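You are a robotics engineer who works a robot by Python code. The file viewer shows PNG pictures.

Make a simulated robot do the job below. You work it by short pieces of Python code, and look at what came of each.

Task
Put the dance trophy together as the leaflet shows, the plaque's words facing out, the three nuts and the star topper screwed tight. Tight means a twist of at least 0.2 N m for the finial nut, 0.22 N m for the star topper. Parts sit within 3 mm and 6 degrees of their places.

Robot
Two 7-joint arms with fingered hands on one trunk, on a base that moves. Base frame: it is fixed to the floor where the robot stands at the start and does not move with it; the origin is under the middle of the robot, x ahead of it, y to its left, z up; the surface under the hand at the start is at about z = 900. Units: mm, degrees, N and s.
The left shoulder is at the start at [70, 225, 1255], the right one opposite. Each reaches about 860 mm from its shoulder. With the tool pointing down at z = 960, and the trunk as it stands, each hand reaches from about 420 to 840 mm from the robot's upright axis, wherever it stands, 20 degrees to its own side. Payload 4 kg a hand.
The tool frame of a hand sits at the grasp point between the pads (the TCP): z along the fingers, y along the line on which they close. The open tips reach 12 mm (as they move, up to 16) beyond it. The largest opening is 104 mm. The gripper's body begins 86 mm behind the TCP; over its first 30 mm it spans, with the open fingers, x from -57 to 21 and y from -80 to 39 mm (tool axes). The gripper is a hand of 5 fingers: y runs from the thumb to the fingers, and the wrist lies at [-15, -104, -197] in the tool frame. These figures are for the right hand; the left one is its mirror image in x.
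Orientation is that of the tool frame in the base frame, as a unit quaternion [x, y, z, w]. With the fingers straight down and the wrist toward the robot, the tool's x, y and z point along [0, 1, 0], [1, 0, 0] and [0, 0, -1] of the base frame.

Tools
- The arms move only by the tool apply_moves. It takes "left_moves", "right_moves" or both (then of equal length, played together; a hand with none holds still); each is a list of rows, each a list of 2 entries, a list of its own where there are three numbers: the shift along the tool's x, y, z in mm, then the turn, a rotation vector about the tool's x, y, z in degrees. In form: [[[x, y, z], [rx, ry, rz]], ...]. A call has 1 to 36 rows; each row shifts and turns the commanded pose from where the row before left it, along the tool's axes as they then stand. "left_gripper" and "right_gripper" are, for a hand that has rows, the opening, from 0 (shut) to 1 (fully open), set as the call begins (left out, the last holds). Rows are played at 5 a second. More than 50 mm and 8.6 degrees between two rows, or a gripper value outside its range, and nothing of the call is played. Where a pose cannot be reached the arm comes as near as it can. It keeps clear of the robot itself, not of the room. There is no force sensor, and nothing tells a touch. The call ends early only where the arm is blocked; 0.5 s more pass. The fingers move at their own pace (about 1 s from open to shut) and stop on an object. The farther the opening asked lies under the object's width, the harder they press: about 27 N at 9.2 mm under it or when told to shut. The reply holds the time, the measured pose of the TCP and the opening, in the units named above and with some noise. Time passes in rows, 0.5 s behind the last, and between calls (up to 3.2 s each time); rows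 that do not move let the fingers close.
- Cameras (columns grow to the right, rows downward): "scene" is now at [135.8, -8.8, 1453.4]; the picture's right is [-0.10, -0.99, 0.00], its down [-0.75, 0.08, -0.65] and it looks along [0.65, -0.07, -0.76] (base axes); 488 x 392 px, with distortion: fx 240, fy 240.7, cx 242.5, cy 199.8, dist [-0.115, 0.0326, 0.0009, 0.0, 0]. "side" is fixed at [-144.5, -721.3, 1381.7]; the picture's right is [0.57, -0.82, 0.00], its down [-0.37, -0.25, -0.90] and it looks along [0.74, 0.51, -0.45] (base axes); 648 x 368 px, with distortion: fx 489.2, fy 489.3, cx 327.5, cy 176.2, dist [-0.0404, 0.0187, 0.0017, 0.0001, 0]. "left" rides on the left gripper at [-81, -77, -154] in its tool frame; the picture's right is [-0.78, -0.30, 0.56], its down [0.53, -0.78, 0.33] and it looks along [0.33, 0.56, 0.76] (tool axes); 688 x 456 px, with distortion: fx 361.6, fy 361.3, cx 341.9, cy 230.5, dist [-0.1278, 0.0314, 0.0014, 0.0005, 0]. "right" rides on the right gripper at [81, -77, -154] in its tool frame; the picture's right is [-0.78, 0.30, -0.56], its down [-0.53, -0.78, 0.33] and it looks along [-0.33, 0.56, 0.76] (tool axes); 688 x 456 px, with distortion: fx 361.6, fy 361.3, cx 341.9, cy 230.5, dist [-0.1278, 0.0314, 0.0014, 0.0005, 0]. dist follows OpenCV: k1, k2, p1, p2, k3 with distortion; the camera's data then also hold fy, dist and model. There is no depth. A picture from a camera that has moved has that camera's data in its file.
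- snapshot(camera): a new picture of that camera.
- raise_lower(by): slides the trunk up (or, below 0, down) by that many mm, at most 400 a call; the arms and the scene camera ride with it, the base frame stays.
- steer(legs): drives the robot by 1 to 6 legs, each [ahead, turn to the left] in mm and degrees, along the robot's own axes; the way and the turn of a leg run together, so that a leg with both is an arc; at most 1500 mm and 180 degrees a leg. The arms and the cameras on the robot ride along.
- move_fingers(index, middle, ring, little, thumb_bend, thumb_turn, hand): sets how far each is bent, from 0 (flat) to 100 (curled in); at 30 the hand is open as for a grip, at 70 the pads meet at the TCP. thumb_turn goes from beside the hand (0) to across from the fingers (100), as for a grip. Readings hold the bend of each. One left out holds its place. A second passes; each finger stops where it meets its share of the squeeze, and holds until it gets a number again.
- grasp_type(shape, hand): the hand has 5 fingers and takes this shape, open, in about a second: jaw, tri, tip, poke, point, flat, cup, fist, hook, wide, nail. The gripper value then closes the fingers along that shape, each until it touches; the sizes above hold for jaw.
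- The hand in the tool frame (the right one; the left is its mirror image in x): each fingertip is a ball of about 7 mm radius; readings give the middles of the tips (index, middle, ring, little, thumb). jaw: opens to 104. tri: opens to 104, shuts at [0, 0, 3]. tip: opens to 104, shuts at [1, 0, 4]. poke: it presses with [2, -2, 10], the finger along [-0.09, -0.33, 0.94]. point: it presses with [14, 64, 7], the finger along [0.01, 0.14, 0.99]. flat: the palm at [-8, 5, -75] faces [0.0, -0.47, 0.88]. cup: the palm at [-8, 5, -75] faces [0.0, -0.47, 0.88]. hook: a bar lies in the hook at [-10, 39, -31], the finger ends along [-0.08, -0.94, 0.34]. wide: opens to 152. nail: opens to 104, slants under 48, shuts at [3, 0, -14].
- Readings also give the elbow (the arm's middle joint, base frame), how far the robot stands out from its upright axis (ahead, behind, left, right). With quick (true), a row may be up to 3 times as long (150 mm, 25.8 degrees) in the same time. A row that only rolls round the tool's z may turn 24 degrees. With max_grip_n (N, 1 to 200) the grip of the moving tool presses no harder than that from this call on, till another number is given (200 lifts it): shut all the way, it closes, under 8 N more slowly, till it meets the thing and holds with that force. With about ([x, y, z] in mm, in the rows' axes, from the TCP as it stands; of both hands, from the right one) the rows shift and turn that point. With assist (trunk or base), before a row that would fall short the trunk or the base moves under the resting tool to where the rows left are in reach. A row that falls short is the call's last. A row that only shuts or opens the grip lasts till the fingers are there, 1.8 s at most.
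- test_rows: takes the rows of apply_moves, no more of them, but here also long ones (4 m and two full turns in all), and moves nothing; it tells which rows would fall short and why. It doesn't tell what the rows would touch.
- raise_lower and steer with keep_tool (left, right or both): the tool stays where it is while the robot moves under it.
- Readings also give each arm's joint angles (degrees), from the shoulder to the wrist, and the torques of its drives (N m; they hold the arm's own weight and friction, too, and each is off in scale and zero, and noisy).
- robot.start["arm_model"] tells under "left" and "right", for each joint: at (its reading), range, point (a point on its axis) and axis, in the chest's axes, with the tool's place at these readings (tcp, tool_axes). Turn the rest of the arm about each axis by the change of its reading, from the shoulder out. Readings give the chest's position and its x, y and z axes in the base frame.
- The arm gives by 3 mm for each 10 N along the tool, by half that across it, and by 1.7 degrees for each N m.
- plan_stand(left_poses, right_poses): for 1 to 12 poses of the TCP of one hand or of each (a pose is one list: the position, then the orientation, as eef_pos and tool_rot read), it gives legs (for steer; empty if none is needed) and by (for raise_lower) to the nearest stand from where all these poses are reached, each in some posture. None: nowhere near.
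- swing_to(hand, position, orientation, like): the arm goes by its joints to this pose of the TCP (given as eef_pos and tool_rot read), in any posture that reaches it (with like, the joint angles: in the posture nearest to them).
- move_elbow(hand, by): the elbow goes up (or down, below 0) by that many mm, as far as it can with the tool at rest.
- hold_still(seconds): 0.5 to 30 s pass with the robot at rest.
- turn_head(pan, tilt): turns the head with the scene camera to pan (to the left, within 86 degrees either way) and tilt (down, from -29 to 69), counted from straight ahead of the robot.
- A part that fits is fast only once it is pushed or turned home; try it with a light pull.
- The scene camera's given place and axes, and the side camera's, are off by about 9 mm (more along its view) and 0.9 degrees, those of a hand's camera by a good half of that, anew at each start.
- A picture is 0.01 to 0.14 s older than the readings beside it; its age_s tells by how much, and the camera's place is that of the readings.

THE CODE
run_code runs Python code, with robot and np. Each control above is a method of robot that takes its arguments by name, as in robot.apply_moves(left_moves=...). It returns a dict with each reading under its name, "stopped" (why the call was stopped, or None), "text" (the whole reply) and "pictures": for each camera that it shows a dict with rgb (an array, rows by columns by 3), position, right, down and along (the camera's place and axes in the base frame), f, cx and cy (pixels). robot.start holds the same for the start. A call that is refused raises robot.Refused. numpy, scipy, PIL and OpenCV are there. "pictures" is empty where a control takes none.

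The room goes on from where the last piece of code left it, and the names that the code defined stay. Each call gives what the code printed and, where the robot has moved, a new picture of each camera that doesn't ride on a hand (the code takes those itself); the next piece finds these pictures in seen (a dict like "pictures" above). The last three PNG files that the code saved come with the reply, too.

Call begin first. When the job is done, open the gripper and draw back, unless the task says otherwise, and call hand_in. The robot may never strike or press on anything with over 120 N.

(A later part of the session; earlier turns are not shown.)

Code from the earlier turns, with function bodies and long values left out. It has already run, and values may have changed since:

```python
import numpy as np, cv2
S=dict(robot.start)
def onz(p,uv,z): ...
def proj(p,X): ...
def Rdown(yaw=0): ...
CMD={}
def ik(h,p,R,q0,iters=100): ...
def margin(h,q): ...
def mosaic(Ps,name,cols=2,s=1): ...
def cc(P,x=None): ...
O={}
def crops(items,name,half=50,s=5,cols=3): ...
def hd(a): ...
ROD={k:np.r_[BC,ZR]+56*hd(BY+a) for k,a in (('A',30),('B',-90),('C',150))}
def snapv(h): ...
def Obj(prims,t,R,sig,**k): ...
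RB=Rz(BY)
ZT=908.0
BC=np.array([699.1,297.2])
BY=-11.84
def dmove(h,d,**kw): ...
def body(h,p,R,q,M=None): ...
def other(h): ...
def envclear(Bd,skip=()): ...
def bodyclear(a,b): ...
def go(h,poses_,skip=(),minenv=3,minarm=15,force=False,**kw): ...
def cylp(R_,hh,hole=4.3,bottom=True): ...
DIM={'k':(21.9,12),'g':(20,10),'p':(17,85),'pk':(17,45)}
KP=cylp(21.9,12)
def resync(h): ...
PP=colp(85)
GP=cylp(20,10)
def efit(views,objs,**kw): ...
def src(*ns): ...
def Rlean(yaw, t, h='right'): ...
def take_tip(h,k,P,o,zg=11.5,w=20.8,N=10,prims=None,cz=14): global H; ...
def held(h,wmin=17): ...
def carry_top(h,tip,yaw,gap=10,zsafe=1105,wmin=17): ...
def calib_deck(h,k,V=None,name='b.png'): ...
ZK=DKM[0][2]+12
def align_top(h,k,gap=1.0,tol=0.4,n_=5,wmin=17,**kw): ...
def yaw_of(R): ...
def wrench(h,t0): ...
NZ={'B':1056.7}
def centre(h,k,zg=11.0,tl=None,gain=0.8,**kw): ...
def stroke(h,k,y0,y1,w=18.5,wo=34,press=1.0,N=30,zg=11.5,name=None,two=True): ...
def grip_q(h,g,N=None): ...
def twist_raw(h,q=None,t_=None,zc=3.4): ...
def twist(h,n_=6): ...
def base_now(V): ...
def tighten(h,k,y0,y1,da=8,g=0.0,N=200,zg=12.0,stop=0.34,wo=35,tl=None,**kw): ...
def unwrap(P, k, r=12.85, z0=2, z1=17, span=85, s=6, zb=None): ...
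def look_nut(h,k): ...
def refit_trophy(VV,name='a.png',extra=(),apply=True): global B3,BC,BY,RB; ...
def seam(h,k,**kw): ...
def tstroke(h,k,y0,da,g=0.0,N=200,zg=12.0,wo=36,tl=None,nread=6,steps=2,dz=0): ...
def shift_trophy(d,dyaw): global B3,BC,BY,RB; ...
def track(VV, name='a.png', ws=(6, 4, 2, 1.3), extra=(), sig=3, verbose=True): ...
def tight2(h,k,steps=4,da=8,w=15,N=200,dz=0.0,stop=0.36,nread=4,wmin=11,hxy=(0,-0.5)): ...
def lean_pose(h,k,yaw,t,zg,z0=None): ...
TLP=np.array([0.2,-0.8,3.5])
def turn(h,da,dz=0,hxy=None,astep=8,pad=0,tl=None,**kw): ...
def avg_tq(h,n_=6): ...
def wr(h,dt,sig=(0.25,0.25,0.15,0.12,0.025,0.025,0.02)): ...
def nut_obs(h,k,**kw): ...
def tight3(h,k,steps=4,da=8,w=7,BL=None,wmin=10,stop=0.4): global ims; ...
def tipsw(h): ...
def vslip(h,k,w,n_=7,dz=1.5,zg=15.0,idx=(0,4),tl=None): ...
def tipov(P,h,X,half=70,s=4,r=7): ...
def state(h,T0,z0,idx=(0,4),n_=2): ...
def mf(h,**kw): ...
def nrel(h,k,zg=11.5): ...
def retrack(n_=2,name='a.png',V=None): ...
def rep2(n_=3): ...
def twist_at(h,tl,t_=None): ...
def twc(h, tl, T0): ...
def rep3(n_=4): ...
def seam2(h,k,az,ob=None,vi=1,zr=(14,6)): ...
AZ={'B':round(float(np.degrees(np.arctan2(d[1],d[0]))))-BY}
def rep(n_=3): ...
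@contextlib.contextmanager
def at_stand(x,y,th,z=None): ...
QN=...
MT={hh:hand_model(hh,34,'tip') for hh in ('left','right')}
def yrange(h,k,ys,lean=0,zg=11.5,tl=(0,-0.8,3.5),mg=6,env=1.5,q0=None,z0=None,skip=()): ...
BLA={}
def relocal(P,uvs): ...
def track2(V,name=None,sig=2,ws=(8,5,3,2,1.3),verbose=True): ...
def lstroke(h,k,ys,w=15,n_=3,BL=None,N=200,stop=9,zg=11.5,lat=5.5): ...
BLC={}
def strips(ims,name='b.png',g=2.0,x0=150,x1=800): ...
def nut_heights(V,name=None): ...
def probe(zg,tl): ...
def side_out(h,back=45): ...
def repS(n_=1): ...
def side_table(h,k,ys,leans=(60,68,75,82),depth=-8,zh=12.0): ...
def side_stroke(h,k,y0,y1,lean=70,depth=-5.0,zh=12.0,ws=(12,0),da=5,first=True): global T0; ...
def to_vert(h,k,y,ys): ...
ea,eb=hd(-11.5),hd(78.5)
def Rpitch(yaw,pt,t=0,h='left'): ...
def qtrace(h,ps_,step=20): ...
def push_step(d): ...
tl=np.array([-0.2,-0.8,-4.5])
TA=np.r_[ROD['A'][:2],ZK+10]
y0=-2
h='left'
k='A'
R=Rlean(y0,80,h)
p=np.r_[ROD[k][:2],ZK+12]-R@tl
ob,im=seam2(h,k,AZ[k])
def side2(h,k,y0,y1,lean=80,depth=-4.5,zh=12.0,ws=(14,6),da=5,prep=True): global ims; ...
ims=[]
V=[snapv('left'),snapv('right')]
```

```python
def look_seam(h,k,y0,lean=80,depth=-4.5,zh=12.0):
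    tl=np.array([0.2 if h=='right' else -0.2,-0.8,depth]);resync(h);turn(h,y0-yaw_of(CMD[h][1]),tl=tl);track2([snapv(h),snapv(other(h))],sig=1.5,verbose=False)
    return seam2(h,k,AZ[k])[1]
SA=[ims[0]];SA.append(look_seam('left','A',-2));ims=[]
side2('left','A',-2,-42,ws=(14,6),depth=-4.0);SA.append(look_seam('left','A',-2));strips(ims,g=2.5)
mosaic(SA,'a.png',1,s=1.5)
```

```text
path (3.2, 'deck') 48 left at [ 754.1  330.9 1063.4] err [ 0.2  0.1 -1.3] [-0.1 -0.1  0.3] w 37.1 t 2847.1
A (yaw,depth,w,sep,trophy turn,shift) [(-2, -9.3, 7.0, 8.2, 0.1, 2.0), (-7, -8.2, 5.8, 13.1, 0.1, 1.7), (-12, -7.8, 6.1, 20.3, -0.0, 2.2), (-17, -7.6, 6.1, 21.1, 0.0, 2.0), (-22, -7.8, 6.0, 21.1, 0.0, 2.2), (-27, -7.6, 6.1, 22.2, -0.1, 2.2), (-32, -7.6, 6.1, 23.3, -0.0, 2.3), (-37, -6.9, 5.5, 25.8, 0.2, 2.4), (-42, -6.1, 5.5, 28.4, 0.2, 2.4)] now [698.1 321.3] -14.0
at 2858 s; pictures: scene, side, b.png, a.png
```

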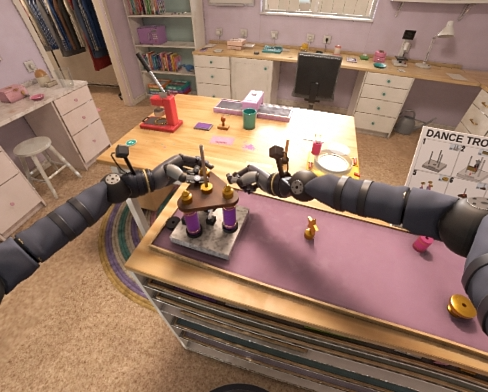

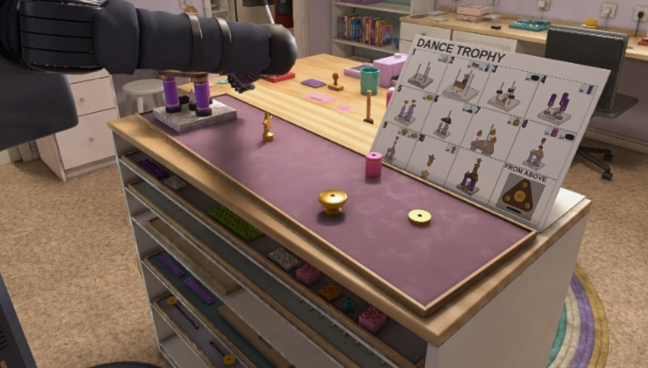

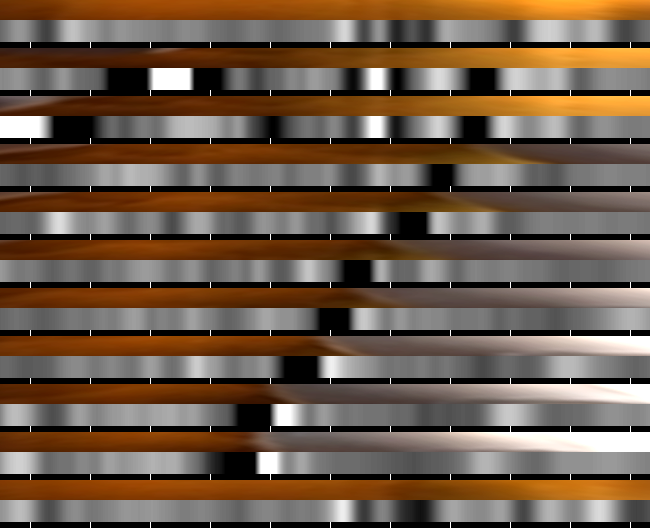

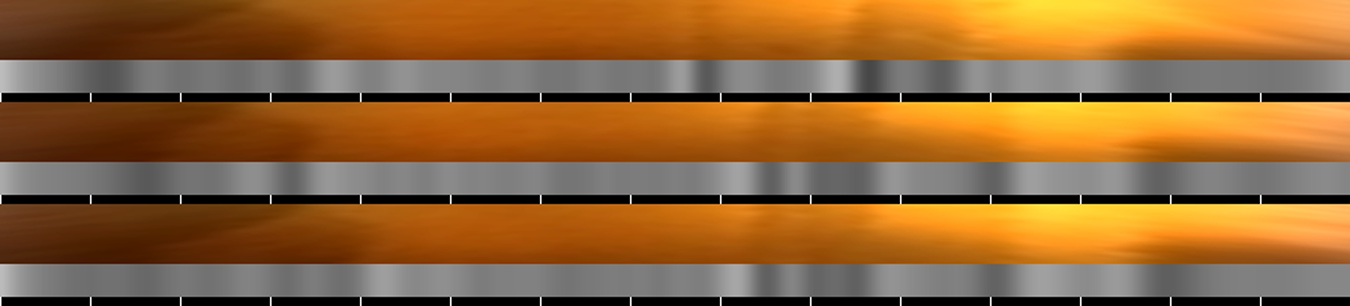

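```python
h='left';k='A';lean=77;zh=10.3;tl=np.array([-0.2,-0.8,-3.5]);resync(h)
R=Rlean(-2,lean,h);p=np.r_[ROD[k][:2],ZK+zh]-R@tl
go(h,[(p+[0,0,0.5],R)],pad=1,step=10,minenv=-1.0,skip=('n'+k,))
track2([snapv(h),snapv(other(h))],sig=1.5)
for i in range(3): ob,e_=centre(h,k,zh+1.3,tl=tl);print(e_,ob['cams'])
SA=[seam2(h,k,AZ[k])[1]];TA=np.r_[ROD['A'][:2],ZK+10];V0=[snapv(h),snapv('right')]
grip_q(h,16/104,200);V1=[snapv(h),snapv('right')];print(S['left_fingertips'][0],S['left_fingertips'][4],tipsw(h)[[0,4]]-[*ROD[k][:2],ZK])
grip_q(h,9/104,200);V2=[snapv(h),snapv('right')];print(S['left_fingertips'][0],S['left_fingertips'][4],tipsw(h)[[0,4]]-[*ROD[k][:2],ZK])
crops([(V[i],TA) for i in (0,1) for V in (V0,V1,V2)],'a.png',half=75,s=4,cols=3)
```

```text
path (1.6, 'deck') 49 left at [ 752.1  332.9 1062.2] err [-0.7 -0.7 -0.7] [0.  0.3 0. ] w 35.6 t 2859.1
moved [-0.3  0.2] -0.13 now [697.9 321.7] -14.1
[ 0.8  0.5 -0.7] [array([0.4, 0.6, 0.3]), array([-0.2, -0.5,  0.4])]
[ 0.5  0.4 -0.6] [array([0.4, 0.5, 0.3]), array([-0.1, -0.4,  0.3])]
[ 0.3  0.2 -0.4] [array([0.4, 0.6, 0.2]), array([-0.2, -0.3,  0.3])]
[-1.4, 12.4, 2.9] [0.0, -16.1, 1.7] [[ 15.5  -1.6   8.4]
 [-12.9   0.6   7.4]]
[-0.7, 12.6, 3.7] [0.6, -12.5, 2.2] [[ 13.2  -6.1   6.9]
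 [-11.8  -3.6   6.1]]
crop 0 origin 257 229
crop 1 origin 269 232
crop 2 origin 263 229
crop 3 origin 100 190
crop 4 origin 98 190
crop 5 origin 98 190
at 2863 s; pictures: scene, side, a.png
```

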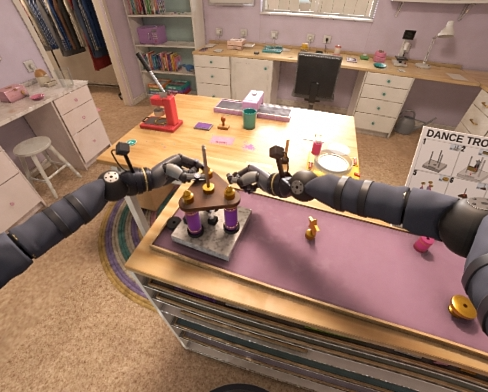

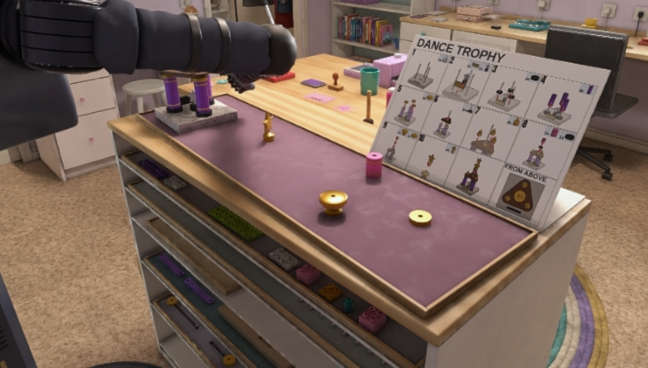

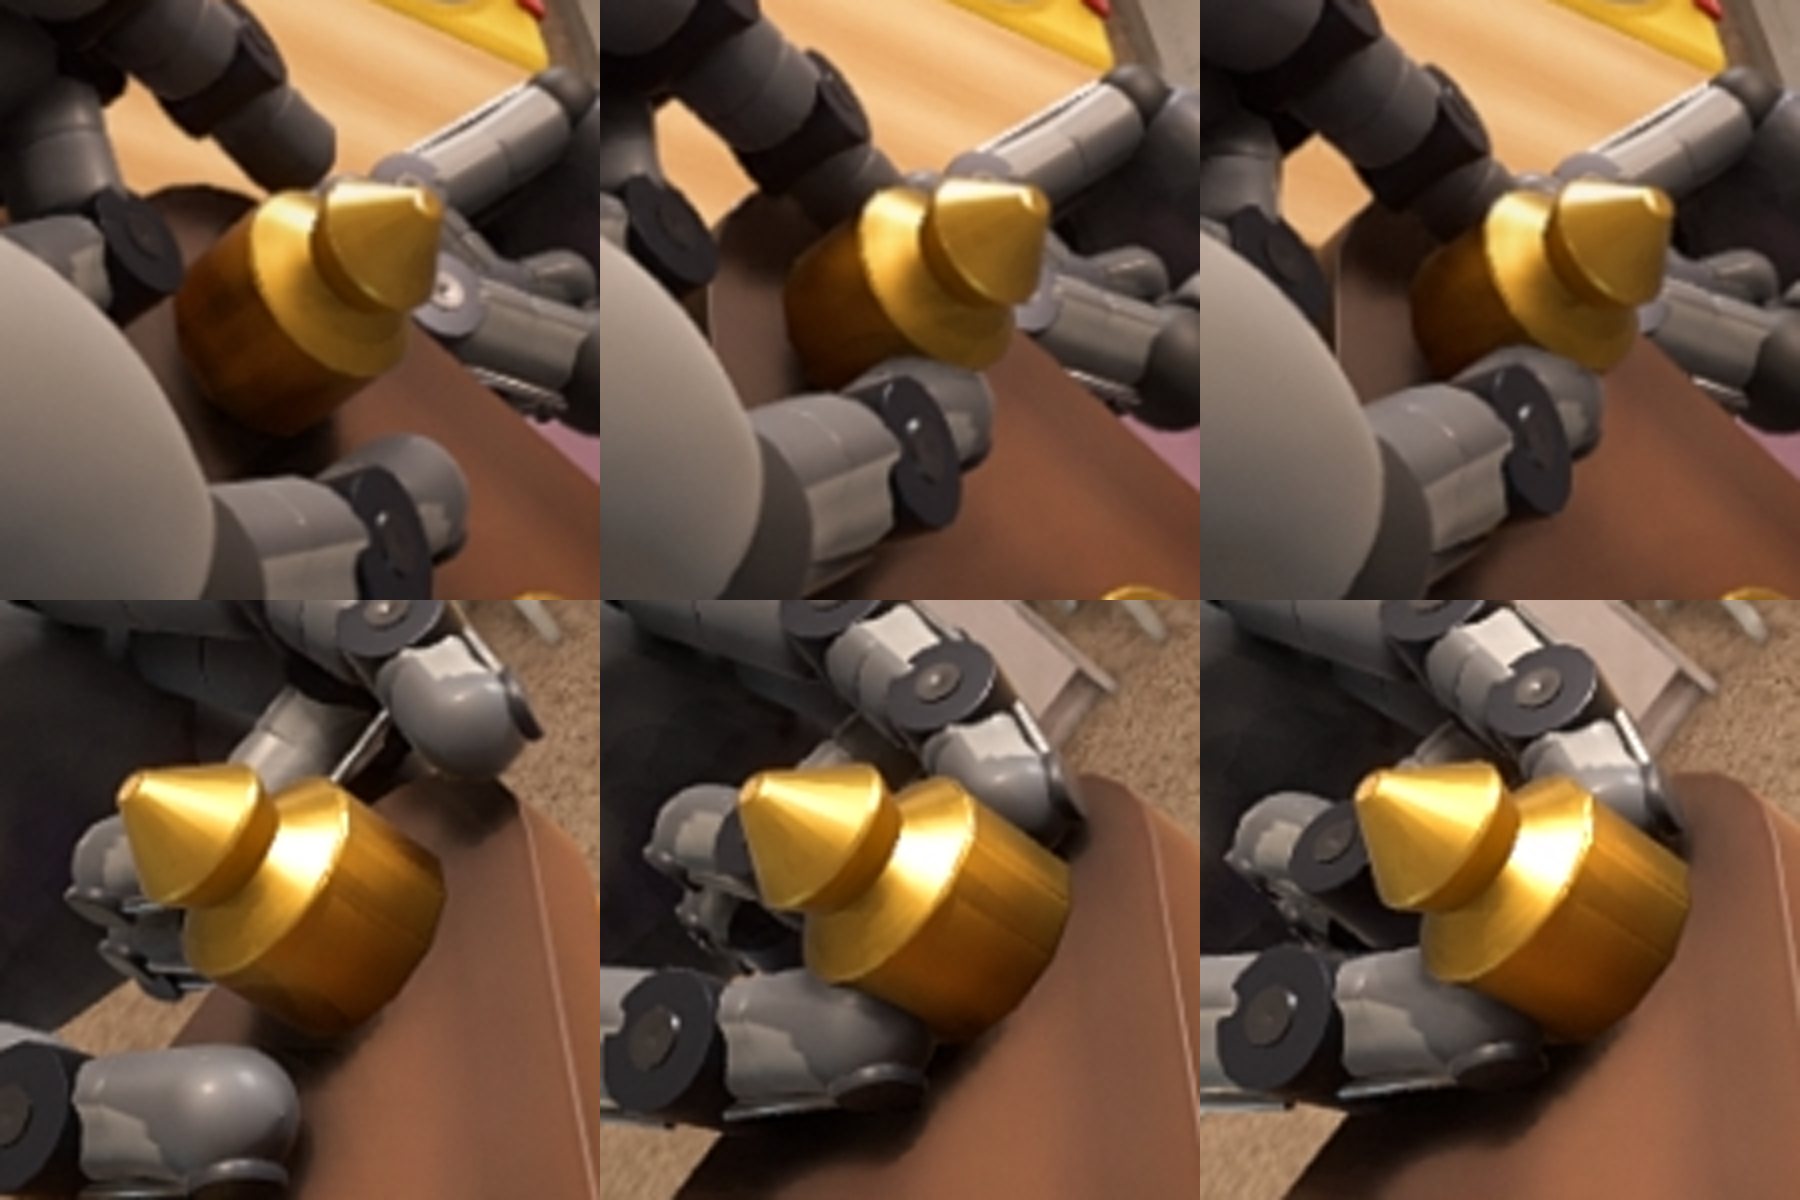

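```python
ims=[SA[0]]
side2('left','A',-2,-42,lean=77,depth=-2.0,zh=10.3,ws=(),prep=False);SA.append(look_seam('left','A',-2,77,-3.5,10.3));strips(ims,g=2.5)
mosaic(SA,'a.png',1,s=1.5)
```

```text
A (yaw,depth,w,sep,trophy turn,shift) [(-2, 5.4, 12.4, 25.1, -2.4, 4.3)] now [698.5 317.7] -17.0
at 2869 s; pictures: scene, side, b.png, a.png
```

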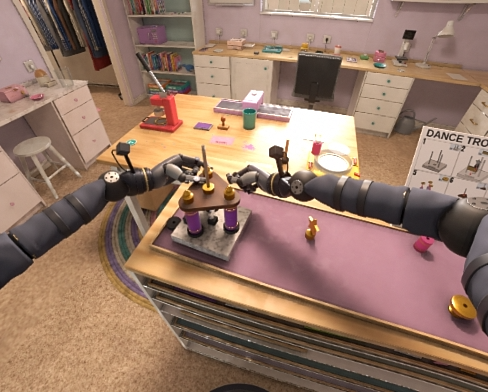

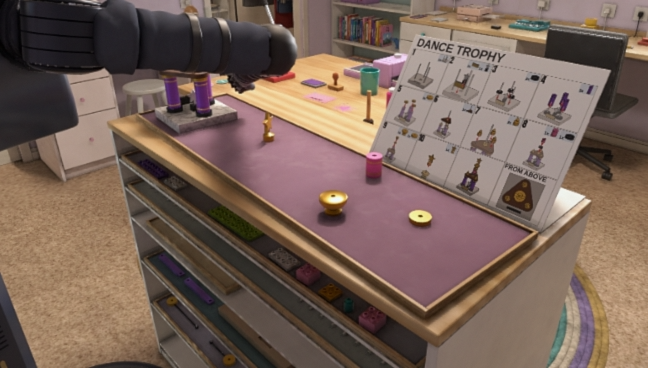

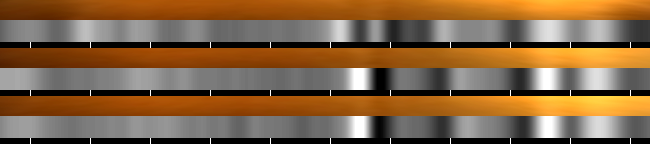

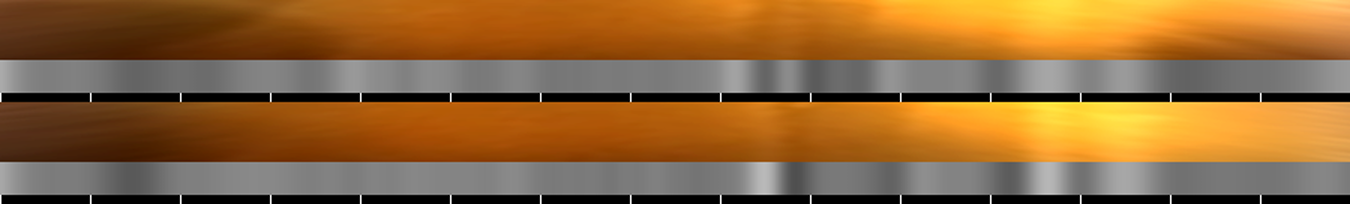

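```python
print(QN,BLA,BLC)
for lean in (0,10):
    print(lean,yrange('left','A',range(-120,121,6),lean=lean),yrange('right','A',range(-120,121,6),lean=lean))
for y in range(-100,61,10):
    R=Rdown(y);p=np.r_[ROD['A'][:2],ZK-1.3+11.5]-R@[0,-0.8,3.5];q,ok=ik('left',p,R,QN['left'],60)
    print(y,ok,round(margin('left',q).min()),q,envclear(body('left',p,R,q,MT['left']),('nA','rodA','deck')),round(bodyclear(body('left',p,R,q,MT['left']),body('right',*CMD['right'],S['right_joint angles']))))
```

```text
{'left': array([ 95.,  15., -90.,  95.,  65., -80.,  85.]), 'right': array([ 98.7,  13.3, -96.8, 100.1,  61.1, -73.9,  78.6])} {91: 0.14422334613786975, 82: 0.13702368521665292, 73: 0.14233911965755297, 64: 0.12715076540547615, 55: 0.11174347529642703, 46: 0.11017118637239723} {36: -0.05489302478534804, 28: -0.01355601431286406, 20: -0.01200614184188152, 12: -0.03623915058840858, 4: -0.07896929309185793, -4: -0.07152357020258068, -12: -0.03817485040434768}
0 (-120, -18, 18) (42, 102, 11)
10 (-114, 6, 21) (18, 84, 12)
-100 True 31 [ 85.6  27.8 -78.4  58.  116.5 -83.6 -71.2] (15.533739814216311, 'gA') 36
-90 True 39 [ 85.5  31.6 -79.3  64.9 114.6 -76.3 -60.1] (15.533739814216322, 'gA') 34
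-80 True 46 [ 85.9  35.  -80.9  71.3 111.5 -69.3 -48.3] (15.533739814216311, 'gA') 33
-70 True 52 [ 86.9  37.7 -83.2  77.2 107.  -63.1 -35.4] (15.533739814216307, 'gA') 33
-60 True 57 [ 88.3  39.8 -85.5  82.5 100.7 -58.1 -21.1] (15.533739814216307, 'gA') 33
-50 True 57 [ 89.8  41.1 -88.   87.2  93.  -55.   -5.4] (15.533739814216311, 'gA') 34
-40 True 53 [ 91.2  41.7 -90.   91.1  84.2 -54.3  11.1] (15.533739814216311, 'gA') 36
-30 True 50 [ 92.2  41.4 -91.4  94.2  75.7 -56.2  27.2] (13.854806194912982, 'rodD') 38
-20 True 48 [ 92.9  40.5 -92.3  96.5  68.4 -60.1  42. ] (6.276269180283688, 'rodD') 41
-10 True 46 [ 93.7  38.9 -93.2  97.8  63.  -65.3  55.3] (-1.8773534262249996, 'rodD') 44
0 True 44 [ 94.4  36.7 -94.2  98.2  59.6 -71.2  67.2] (-9.402476340743588, 'rodD') 47
10 True 38 [ 95.2  34.1 -95.2  97.6  57.9 -77.4  77.8] (-13.98036800541308, 'rodD') 51
20 True 31 [ 95.8  31.1 -96.1  96.   57.6 -83.5  87.4] (-14.441125241504581, 'rodD') 55
30 True 26 [ 96.2  28.  -96.8  93.5  58.4 -89.4  96.1] (-16.362752840897166, 'rodD') 53
40 True 20 [ 96.2  24.8 -96.9  90.1  59.8 -95.1 104.1] (-17.844567938561568, 'rodD') 49
50 True 15 [  95.9   21.6  -96.7   86.    61.6 -100.4  111.4] (-19.363496509990227, 'rodD') 46
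60 True 10 [  95.4   18.5  -96.3   81.1   63.7 -105.3  118.3] (-14.621181201559795, 'rodD') 42
at 2869 s; pictures: none, as the robot has not moved
```

```python
h='left';k='A'
side_out(h,42);y=-34;R=Rdown(y);p=np.r_[ROD[k][:2],ZK-1.3+12]-R@(TLP*[-1,1,1]);out=hd(70)
grip_q(h,34/104)
go(h,[(CMD[h][0]+[0,0,15],Rlean(-15,55,h)),(p+out*20+[0,0,45],Rlean(-34,25,h)),(p+[0,0,40],R)],pad=1,step=20,minarm=12);resync(h);resync(other(h));go(h,[(p+[0,0,35],R)],pad=1)
track2([snapv(h),snapv(other(h))],sig=2,name='a.png');p=np.r_[ROD[k][:2],ZK-1.3+12]-R@(TLP*[-1,1,1]);go(h,[(p,R)],pad=1,step=12,minenv=1)
YS=[-34,-42,-50,-58,-66,-74,-82];BLA2={}
turn(h,3);turn(h,-3)
for y in YS:
    if y!=YS[0]: turn(h,y-yaw_of(CMD[h][1]))
    BLA2[y]=twist(h,6)[0]
print(BLA2)
```

```text
path (18.6, 'nA') 69 left at [ 755.8  330.  1106. ] err [ 2.   0.  -1.3] [-0.1  0.1  0.2] w 31.7 t 2876.3
path (15.5, 'nA') 66 left at [ 754.9  330.3 1101.8] err [ 1.1  0.3 -0.5] [-0.2  0.1 -0.3] w 31.7 t 2876.8
moved [ 0.1 -0.6] 0.14 now [698.6 317.1] -16.9
path (3.2, 'deck') 38 left at [ 754.7  329.3 1066.7] err [ 0.8 -0.2 -0.6] [-0.1  0.1 -0.3] w 31.7 t 2877.8
{-34: -0.047065404038219544, -42: -0.028888990950207843, -50: -0.031233956576414198, -58: -0.017810760920886293, -66: -0.016576229566038967, -74: 0.032041636282028885, -82: 0.031152983707183616}
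at 2901 s; pictures: scene, side, a.png
```

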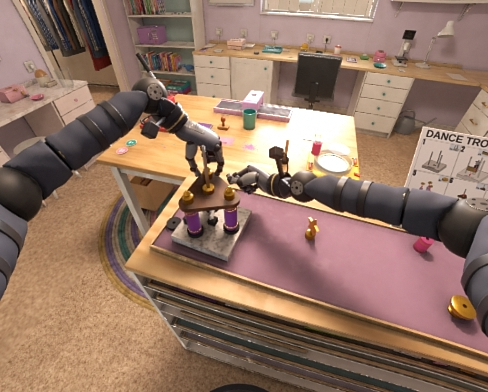

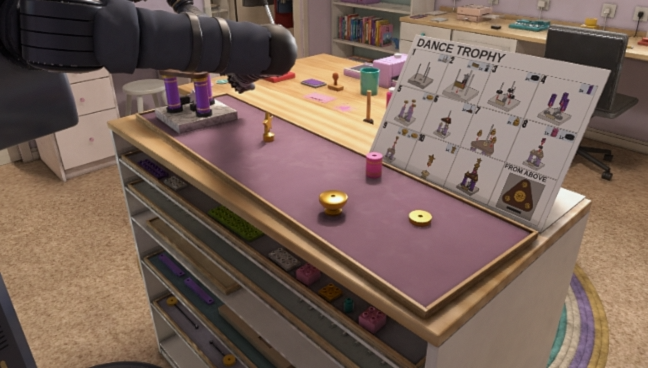

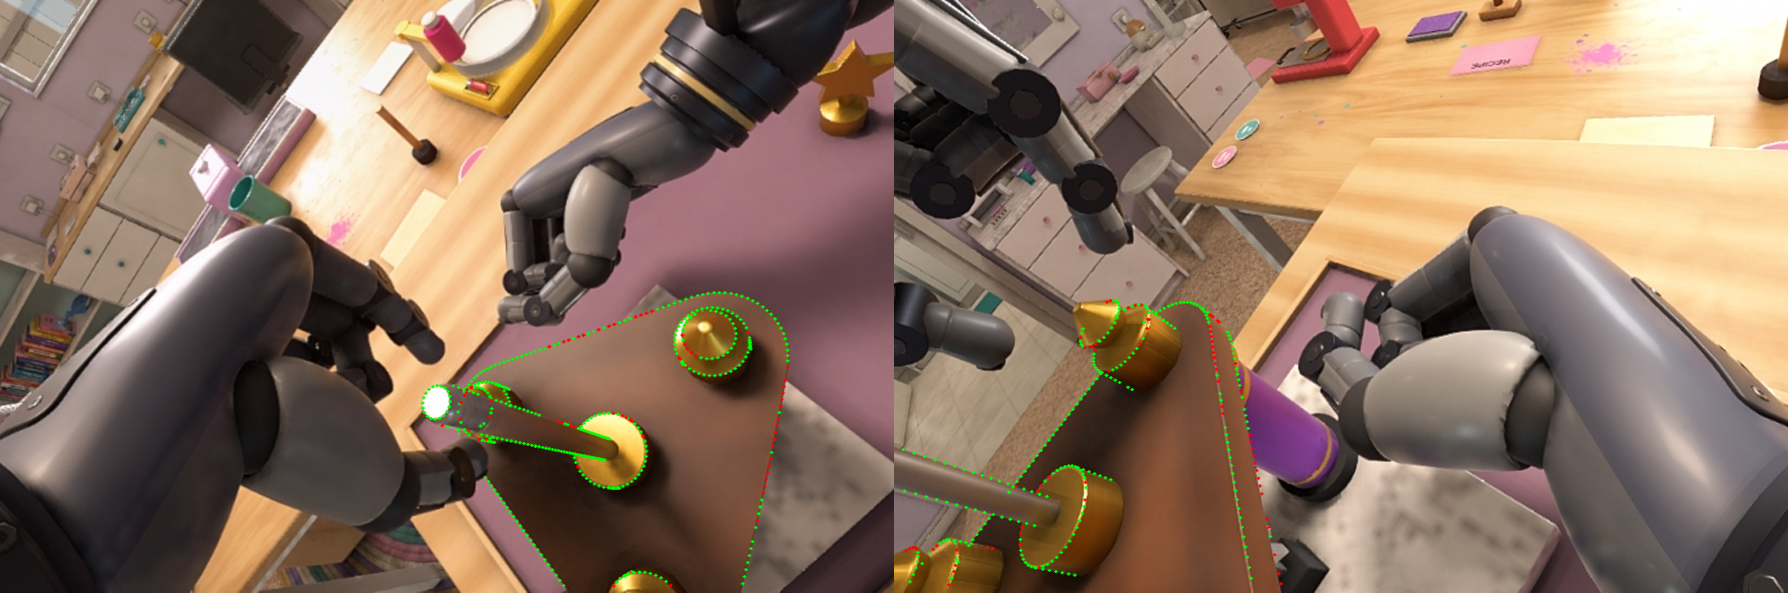

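```python
pf=np.polyfit(list(BLA2),list(BLA2.values()),1);BLA3={y:float(np.polyval(pf,y)) for y in range(-100,-29,10)}
ims=[]
out=lstroke('left','A',[-50,-56,-62,-68,-74,-80,-86,-92],w=15,n_=4,BL=BLA3,stop=0.33)
grip_q('left',34/104);track2([snapv('left'),snapv('right')],sig=2,name='a.png');ims.append(seam2('left','A',AZ['A'])[1]);strips(ims,g=2.5)
```

```text
A [698.1 317.3] [(-56, 0.06, 2.3, -0.5), (-62, 0.08, 1.5, -0.6), (-68, 0.05, 0.6, -0.4), (-74, 0.04, 1.7, -1.0), (-80, 0.05, -0.6, -0.7), (-86, 0.05, 0.4, 0.8), (-92, 0.05, 0.4, -1.1)]
moved [-0.  -0.2] -0.09 now [698.1 317.1] -17.1
at 2924 s; pictures: scene, side, a.png, b.png
```

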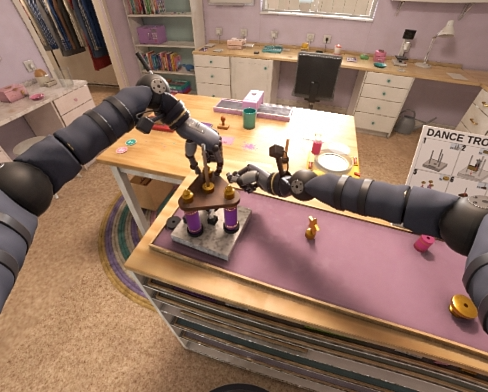

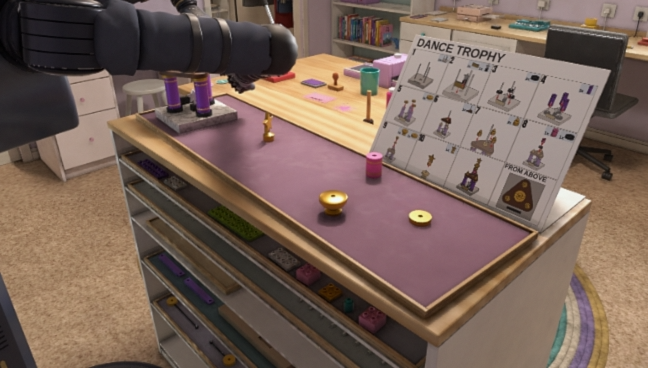

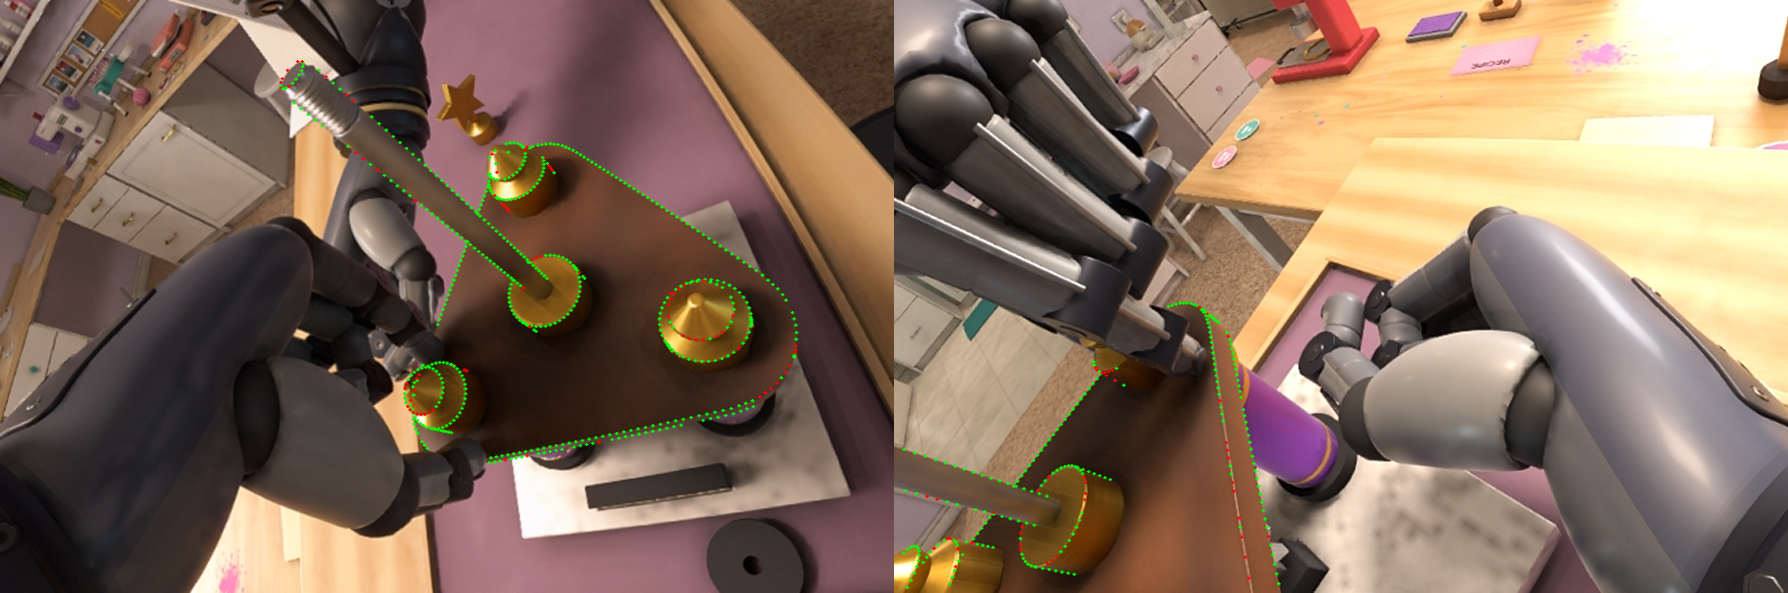

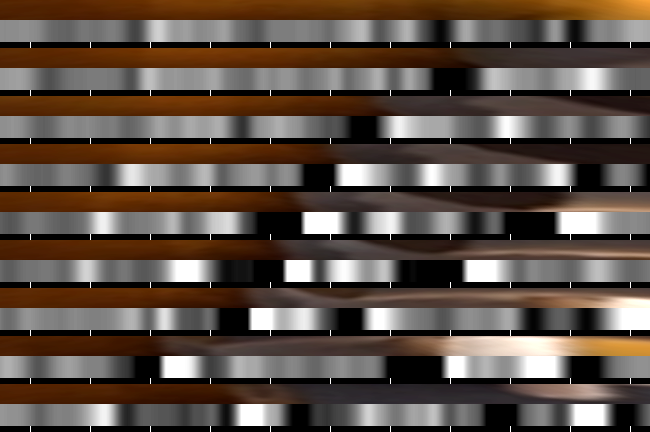

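```python
def ustroke(h,k,ys,w=15,n_=3,BL=None,stop=9,zg=11.5,lat=5.5,az0=None):
    global ims,imo,CR
    grip_q(h,34/104,200);turn(h,ys[0]-yaw_of(CMD[h][1]));track2([snapv(h),snapv(other(h))],sig=1.5,verbose=False);ob,e_=centre(h,k,zg)
    for j in range(2):
        if np.linalg.norm(e_)>0.9: ob,e_=centre(h,k,zg)
    az0=(np.mean(ys)+(226 if h=='left' else 134)-BY) if az0 is None else az0
    ims.append(seam2(h,k,AZ[k],ob)[1]);imo.append(seam2(h,k,az0,ob,vi=0)[1]);grip_q(h,w/104,200);out=[];yb=sorted(BL)
    for y in ys:
        if y!=ys[0]: turn(h,y-yaw_of(CMD[h][1]))
        a=np.interp(y,yb,[BL[u] for u in yb])-twist(h,n_)[0];ft=S[h+'_fingertips']
        ob,im=seam2(h,k,AZ[k]);ims.append(im);imo.append(seam2(h,k,az0,ob,vi=0)[1]);CR.append((ob['V'][1],ob['t']+[0,0,12]));r_=ob['P']['TR'].T@ob['rel'];off=(ft[0][0]+ft[4][0])/2-r_[0];out.append((y,round(float(a),2),round(ft[0][0]-ft[4][0],1),round(float(off),1),S[h+'_gripper_width']))
        if a>stop or abs(off)>lat/2: break
        if abs(off)>0.8: dmove(h,-0.7*off*ob['P']['TR'][:,0],verbose=False)
    grip_q(h,34/104)
    print(k,np.round(BC,1),round(BY,1),'gap',round(NZ[k]-ZK,2),out);return out
ims=[];imo=[];CR=[]
out=ustroke('left','A',[-26,-32,-38,-44,-50,-56,-62,-68],w=15,BL=BLA3|{-20:-0.07},stop=0.33)
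strips(ims,'b.png',g=2.5);crops(CR,'a.png',half=45,s=5,cols=4)
```

```text
A [698.2 317.1] -17.1 gap -1.11 [(-26, -0.1, -0.7, -0.8, 16.9), (-32, 0.0, -1.0, 0.7, 11.6), (-38, 0.02, 0.0, -0.2, 12.6), (-44, 0.02, 0.3, 0.2, 14.1), (-50, 0.02, -0.4, 0.9, 13.6), (-56, -0.03, -1.8, 3.8, 11.2)]
crop 0 origin 136 218
crop 1 origin 136 218
crop 2 origin 136 218
crop 3 origin 136 218
crop 4 origin 135 220
crop 5 origin 134 219
at 2946 s; pictures: scene, side, b.png, a.png
```

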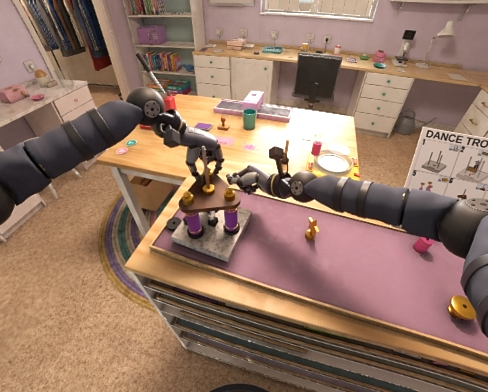

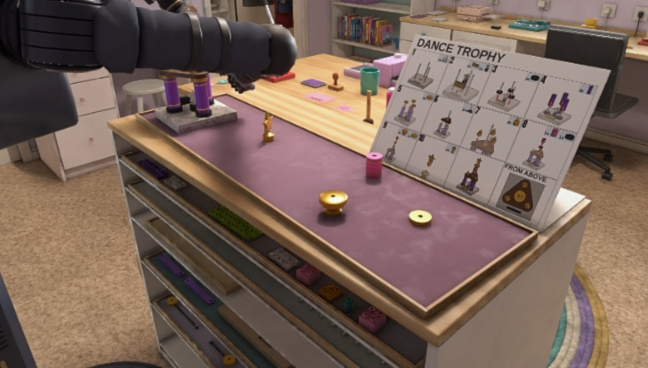

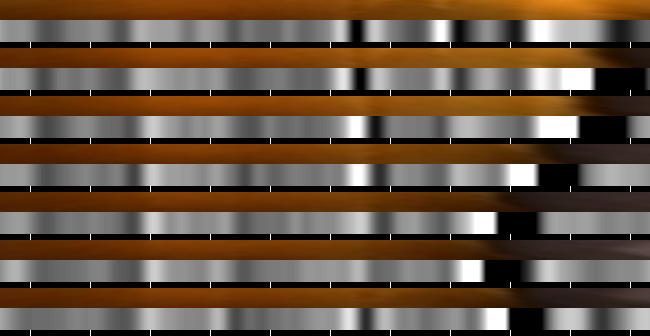

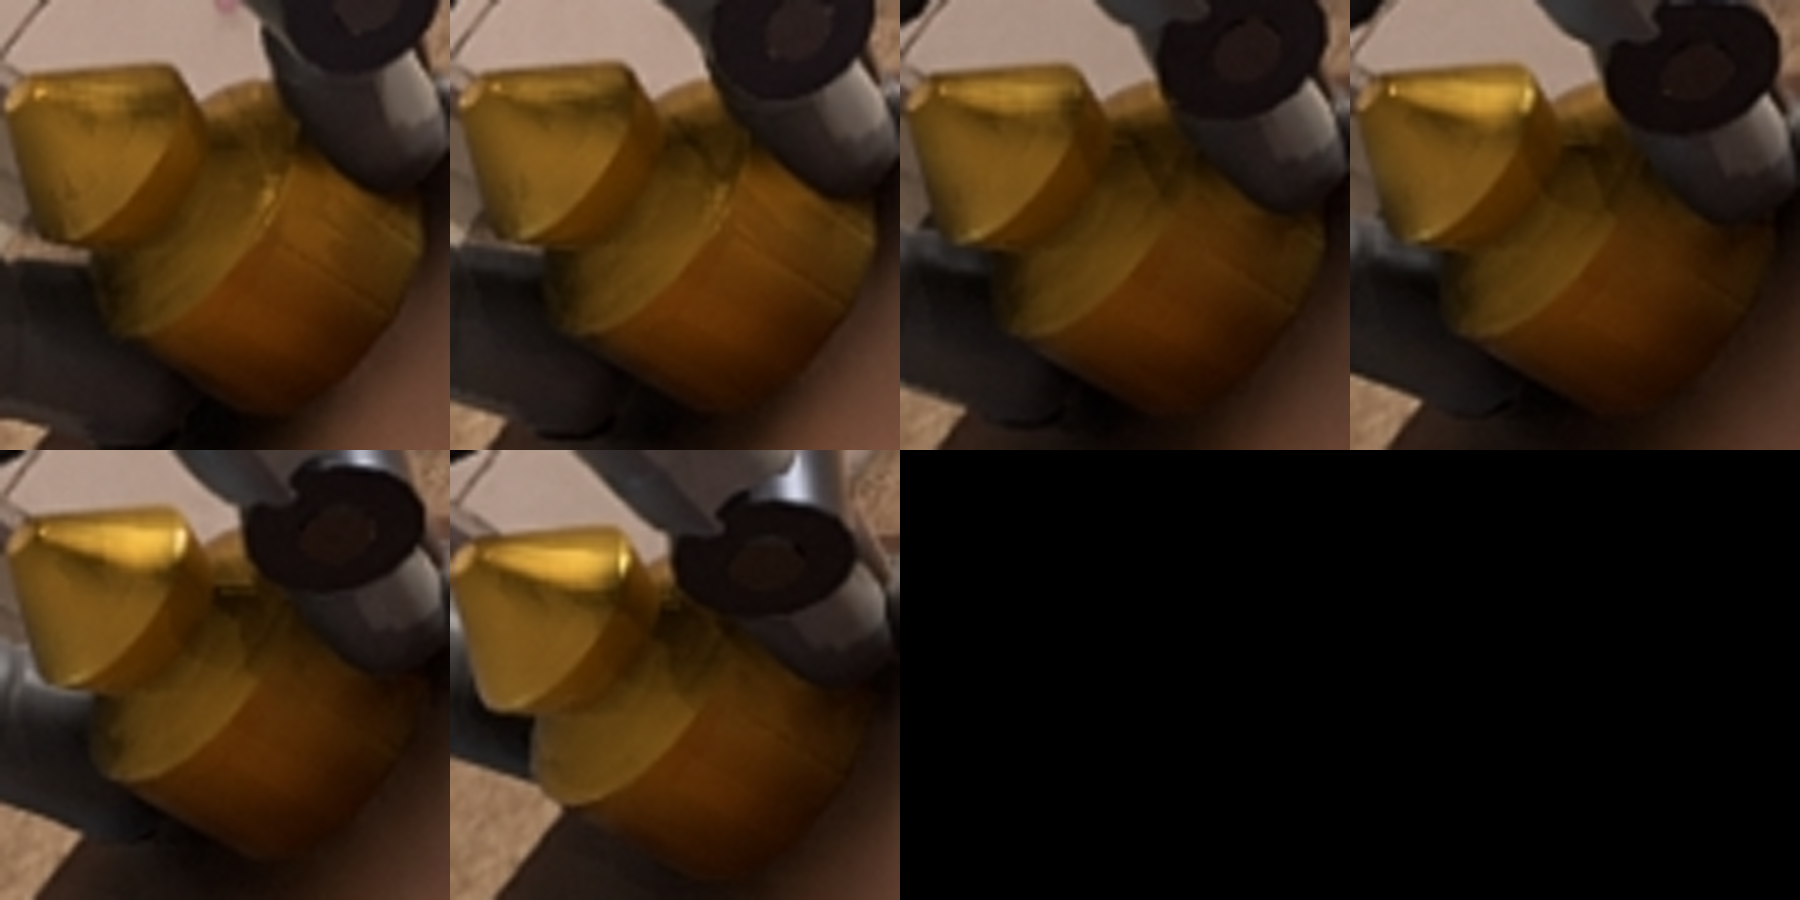

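```python
resync('left');grip_q('left',38/104);dmove('left',[0,0,40],step=10,pad=1);turn('left',-80-yaw_of(CMD['left'][1]));resync('left');resync('right')
V=[snapv('left'),snapv('right')];track2(V,sig=2);track(V,name='a.png',sig=2,verbose=False)
o=efit(V[:1],[Obj(cylp(22,12,bottom=False),np.r_[O['kL'][:2],ZT],np.eye(3),[4,4,0.3,0,0,0],self=['kL'],name='kL')],ws=(8,5,3,2,1.3),name='b.png',s=3,crop=(np.r_[O['kL'][:2],ZT+12],110))
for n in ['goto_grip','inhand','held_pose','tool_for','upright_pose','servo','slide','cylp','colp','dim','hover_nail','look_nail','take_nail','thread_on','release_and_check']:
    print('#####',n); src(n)
print(DIM,KP,GP,PP)
```

```text
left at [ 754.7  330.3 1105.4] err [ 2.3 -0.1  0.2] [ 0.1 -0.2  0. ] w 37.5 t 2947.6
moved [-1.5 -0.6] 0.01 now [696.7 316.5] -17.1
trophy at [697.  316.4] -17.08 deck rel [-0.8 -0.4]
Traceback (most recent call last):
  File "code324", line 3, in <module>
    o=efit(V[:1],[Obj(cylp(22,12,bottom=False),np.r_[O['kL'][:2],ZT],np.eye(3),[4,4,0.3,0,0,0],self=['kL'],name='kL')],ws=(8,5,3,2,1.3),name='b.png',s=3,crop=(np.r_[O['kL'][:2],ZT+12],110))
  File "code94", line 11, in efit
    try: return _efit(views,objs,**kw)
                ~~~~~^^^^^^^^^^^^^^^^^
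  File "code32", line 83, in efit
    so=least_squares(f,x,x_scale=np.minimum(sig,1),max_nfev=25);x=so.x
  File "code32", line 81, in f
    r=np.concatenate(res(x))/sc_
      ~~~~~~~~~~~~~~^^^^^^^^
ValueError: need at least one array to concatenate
at 2949 s; pictures: scene, side, a.png
```

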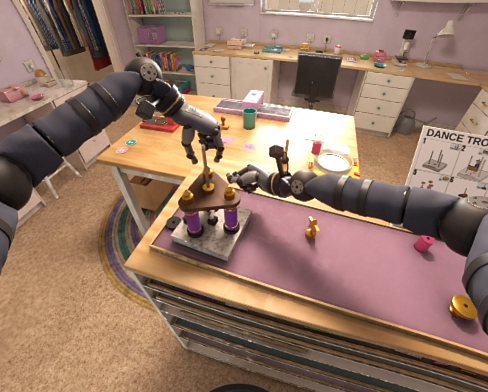

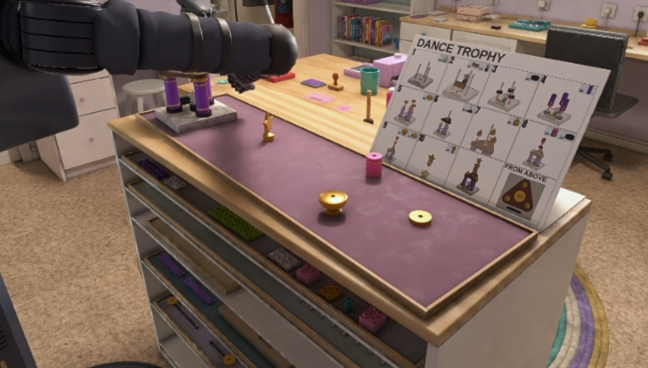

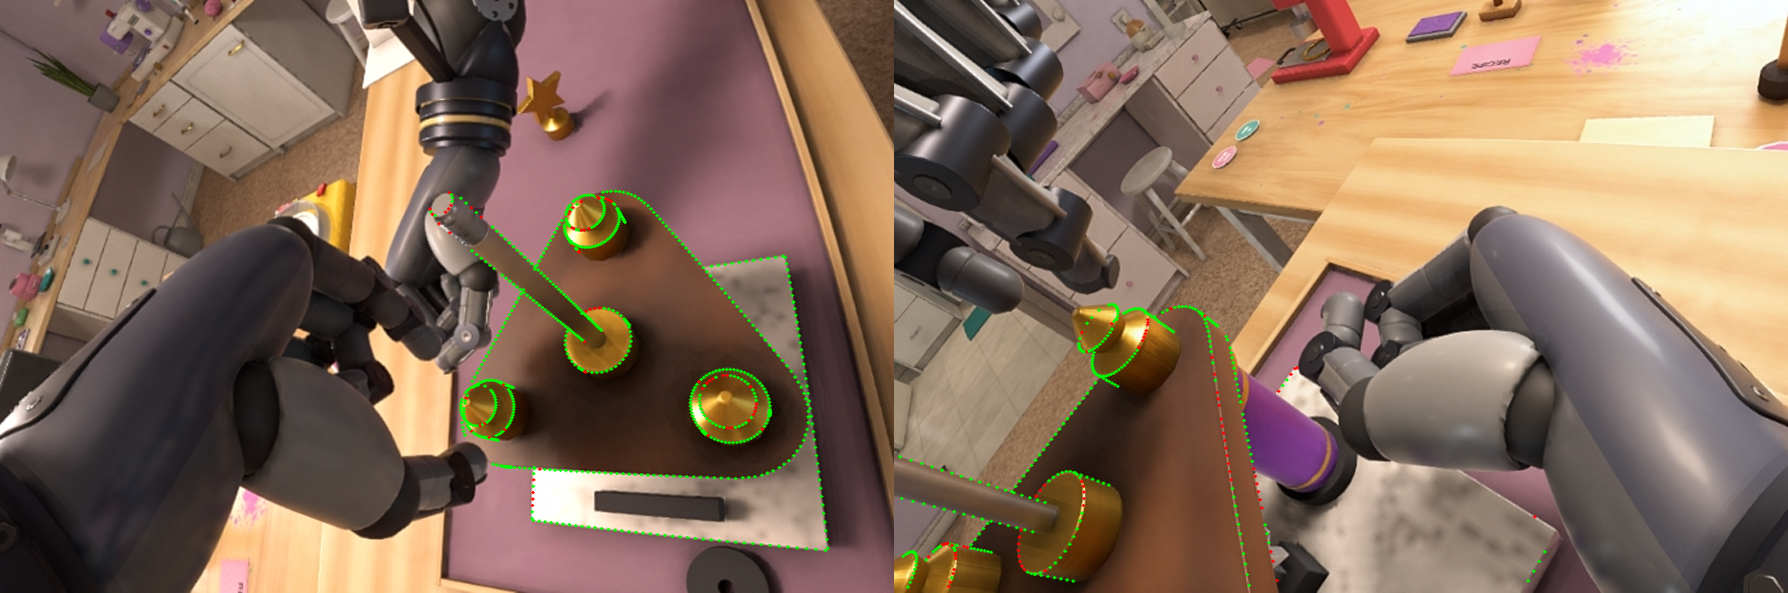

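```python
Q=cc(V[0]);c_=onz(Q,(727/1.3,586/1.3),920);print(c_,RB.T@(c_-np.r_[BC,0]),c_@ea,c_@eb,proj(Q,O['kL']))
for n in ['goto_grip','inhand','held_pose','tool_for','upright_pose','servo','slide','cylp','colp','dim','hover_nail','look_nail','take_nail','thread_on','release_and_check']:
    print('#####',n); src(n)
print(DIM,KP,GP,PP)
```

```text
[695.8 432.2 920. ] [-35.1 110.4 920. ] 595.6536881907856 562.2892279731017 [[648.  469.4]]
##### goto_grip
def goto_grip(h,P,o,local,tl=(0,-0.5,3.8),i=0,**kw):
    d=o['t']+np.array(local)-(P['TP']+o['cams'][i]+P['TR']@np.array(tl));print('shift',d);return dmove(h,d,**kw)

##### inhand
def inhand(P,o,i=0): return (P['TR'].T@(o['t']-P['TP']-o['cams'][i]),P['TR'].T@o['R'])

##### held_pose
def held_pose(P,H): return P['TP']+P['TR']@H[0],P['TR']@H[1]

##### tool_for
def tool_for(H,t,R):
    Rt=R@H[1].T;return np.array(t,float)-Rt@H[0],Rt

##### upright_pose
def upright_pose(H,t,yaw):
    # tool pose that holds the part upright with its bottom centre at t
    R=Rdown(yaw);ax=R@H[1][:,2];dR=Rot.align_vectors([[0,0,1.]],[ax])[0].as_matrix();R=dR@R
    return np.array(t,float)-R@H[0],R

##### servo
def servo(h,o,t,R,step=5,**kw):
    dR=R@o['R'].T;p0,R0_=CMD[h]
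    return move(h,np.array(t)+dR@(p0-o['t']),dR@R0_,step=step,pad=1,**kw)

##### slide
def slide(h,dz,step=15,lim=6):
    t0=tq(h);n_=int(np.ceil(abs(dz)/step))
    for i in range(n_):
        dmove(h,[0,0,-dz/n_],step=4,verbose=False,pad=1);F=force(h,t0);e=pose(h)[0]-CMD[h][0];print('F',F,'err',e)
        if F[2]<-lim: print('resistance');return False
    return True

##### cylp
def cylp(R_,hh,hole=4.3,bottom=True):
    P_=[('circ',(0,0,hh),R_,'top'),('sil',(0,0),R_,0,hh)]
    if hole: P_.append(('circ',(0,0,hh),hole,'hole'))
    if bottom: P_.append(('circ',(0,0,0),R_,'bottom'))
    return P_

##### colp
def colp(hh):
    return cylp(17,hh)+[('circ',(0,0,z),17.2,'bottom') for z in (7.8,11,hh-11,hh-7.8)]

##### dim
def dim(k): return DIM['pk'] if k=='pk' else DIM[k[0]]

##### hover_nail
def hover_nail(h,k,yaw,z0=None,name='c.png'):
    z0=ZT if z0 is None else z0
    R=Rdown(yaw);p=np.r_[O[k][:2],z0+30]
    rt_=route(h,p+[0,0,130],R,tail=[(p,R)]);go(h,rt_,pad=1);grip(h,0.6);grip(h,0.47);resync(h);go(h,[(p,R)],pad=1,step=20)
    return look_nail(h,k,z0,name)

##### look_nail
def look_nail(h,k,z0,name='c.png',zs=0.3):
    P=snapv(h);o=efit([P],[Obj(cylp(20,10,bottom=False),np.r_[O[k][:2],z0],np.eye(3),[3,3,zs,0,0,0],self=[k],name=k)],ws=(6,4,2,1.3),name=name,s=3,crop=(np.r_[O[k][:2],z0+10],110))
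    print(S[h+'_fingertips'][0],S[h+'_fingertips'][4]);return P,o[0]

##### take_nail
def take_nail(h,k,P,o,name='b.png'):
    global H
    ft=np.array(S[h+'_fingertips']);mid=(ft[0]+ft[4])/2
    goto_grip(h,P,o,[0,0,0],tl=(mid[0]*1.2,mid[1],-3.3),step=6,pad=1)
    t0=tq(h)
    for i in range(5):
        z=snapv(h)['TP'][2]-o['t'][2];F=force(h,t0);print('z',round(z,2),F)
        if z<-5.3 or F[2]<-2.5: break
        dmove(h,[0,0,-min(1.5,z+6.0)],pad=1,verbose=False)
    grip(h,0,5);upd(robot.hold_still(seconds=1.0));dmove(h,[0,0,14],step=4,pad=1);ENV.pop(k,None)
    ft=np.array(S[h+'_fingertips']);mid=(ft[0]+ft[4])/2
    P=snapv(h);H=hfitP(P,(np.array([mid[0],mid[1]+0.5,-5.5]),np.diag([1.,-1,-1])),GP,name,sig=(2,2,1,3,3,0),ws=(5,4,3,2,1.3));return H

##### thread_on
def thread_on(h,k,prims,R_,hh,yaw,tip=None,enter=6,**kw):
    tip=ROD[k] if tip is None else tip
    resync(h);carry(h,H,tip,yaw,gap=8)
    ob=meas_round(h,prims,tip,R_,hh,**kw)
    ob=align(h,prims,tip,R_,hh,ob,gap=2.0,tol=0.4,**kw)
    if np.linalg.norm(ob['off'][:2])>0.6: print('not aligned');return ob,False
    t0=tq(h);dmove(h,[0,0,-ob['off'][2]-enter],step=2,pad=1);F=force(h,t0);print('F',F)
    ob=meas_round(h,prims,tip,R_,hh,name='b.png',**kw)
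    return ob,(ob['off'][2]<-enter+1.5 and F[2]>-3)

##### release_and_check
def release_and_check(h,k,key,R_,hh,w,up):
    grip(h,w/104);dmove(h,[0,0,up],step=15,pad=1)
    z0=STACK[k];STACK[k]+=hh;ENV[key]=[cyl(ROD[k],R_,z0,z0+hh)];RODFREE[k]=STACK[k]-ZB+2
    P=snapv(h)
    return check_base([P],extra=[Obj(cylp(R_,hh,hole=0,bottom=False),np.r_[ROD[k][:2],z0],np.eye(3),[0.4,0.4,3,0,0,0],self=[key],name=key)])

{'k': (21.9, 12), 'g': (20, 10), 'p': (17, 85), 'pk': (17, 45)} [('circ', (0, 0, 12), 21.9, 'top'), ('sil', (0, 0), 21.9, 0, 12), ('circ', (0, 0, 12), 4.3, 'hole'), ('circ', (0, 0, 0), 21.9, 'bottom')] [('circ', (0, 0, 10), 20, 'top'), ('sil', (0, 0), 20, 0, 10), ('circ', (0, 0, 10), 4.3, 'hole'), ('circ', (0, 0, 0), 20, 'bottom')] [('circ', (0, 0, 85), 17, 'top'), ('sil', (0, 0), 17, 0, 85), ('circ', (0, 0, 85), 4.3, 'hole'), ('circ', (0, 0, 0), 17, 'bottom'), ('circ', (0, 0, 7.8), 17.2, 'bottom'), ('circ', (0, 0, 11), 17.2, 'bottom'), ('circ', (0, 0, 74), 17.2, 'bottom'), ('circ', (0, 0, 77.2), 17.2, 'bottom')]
at 2949 s; pictures: none, as the robot has not moved
```

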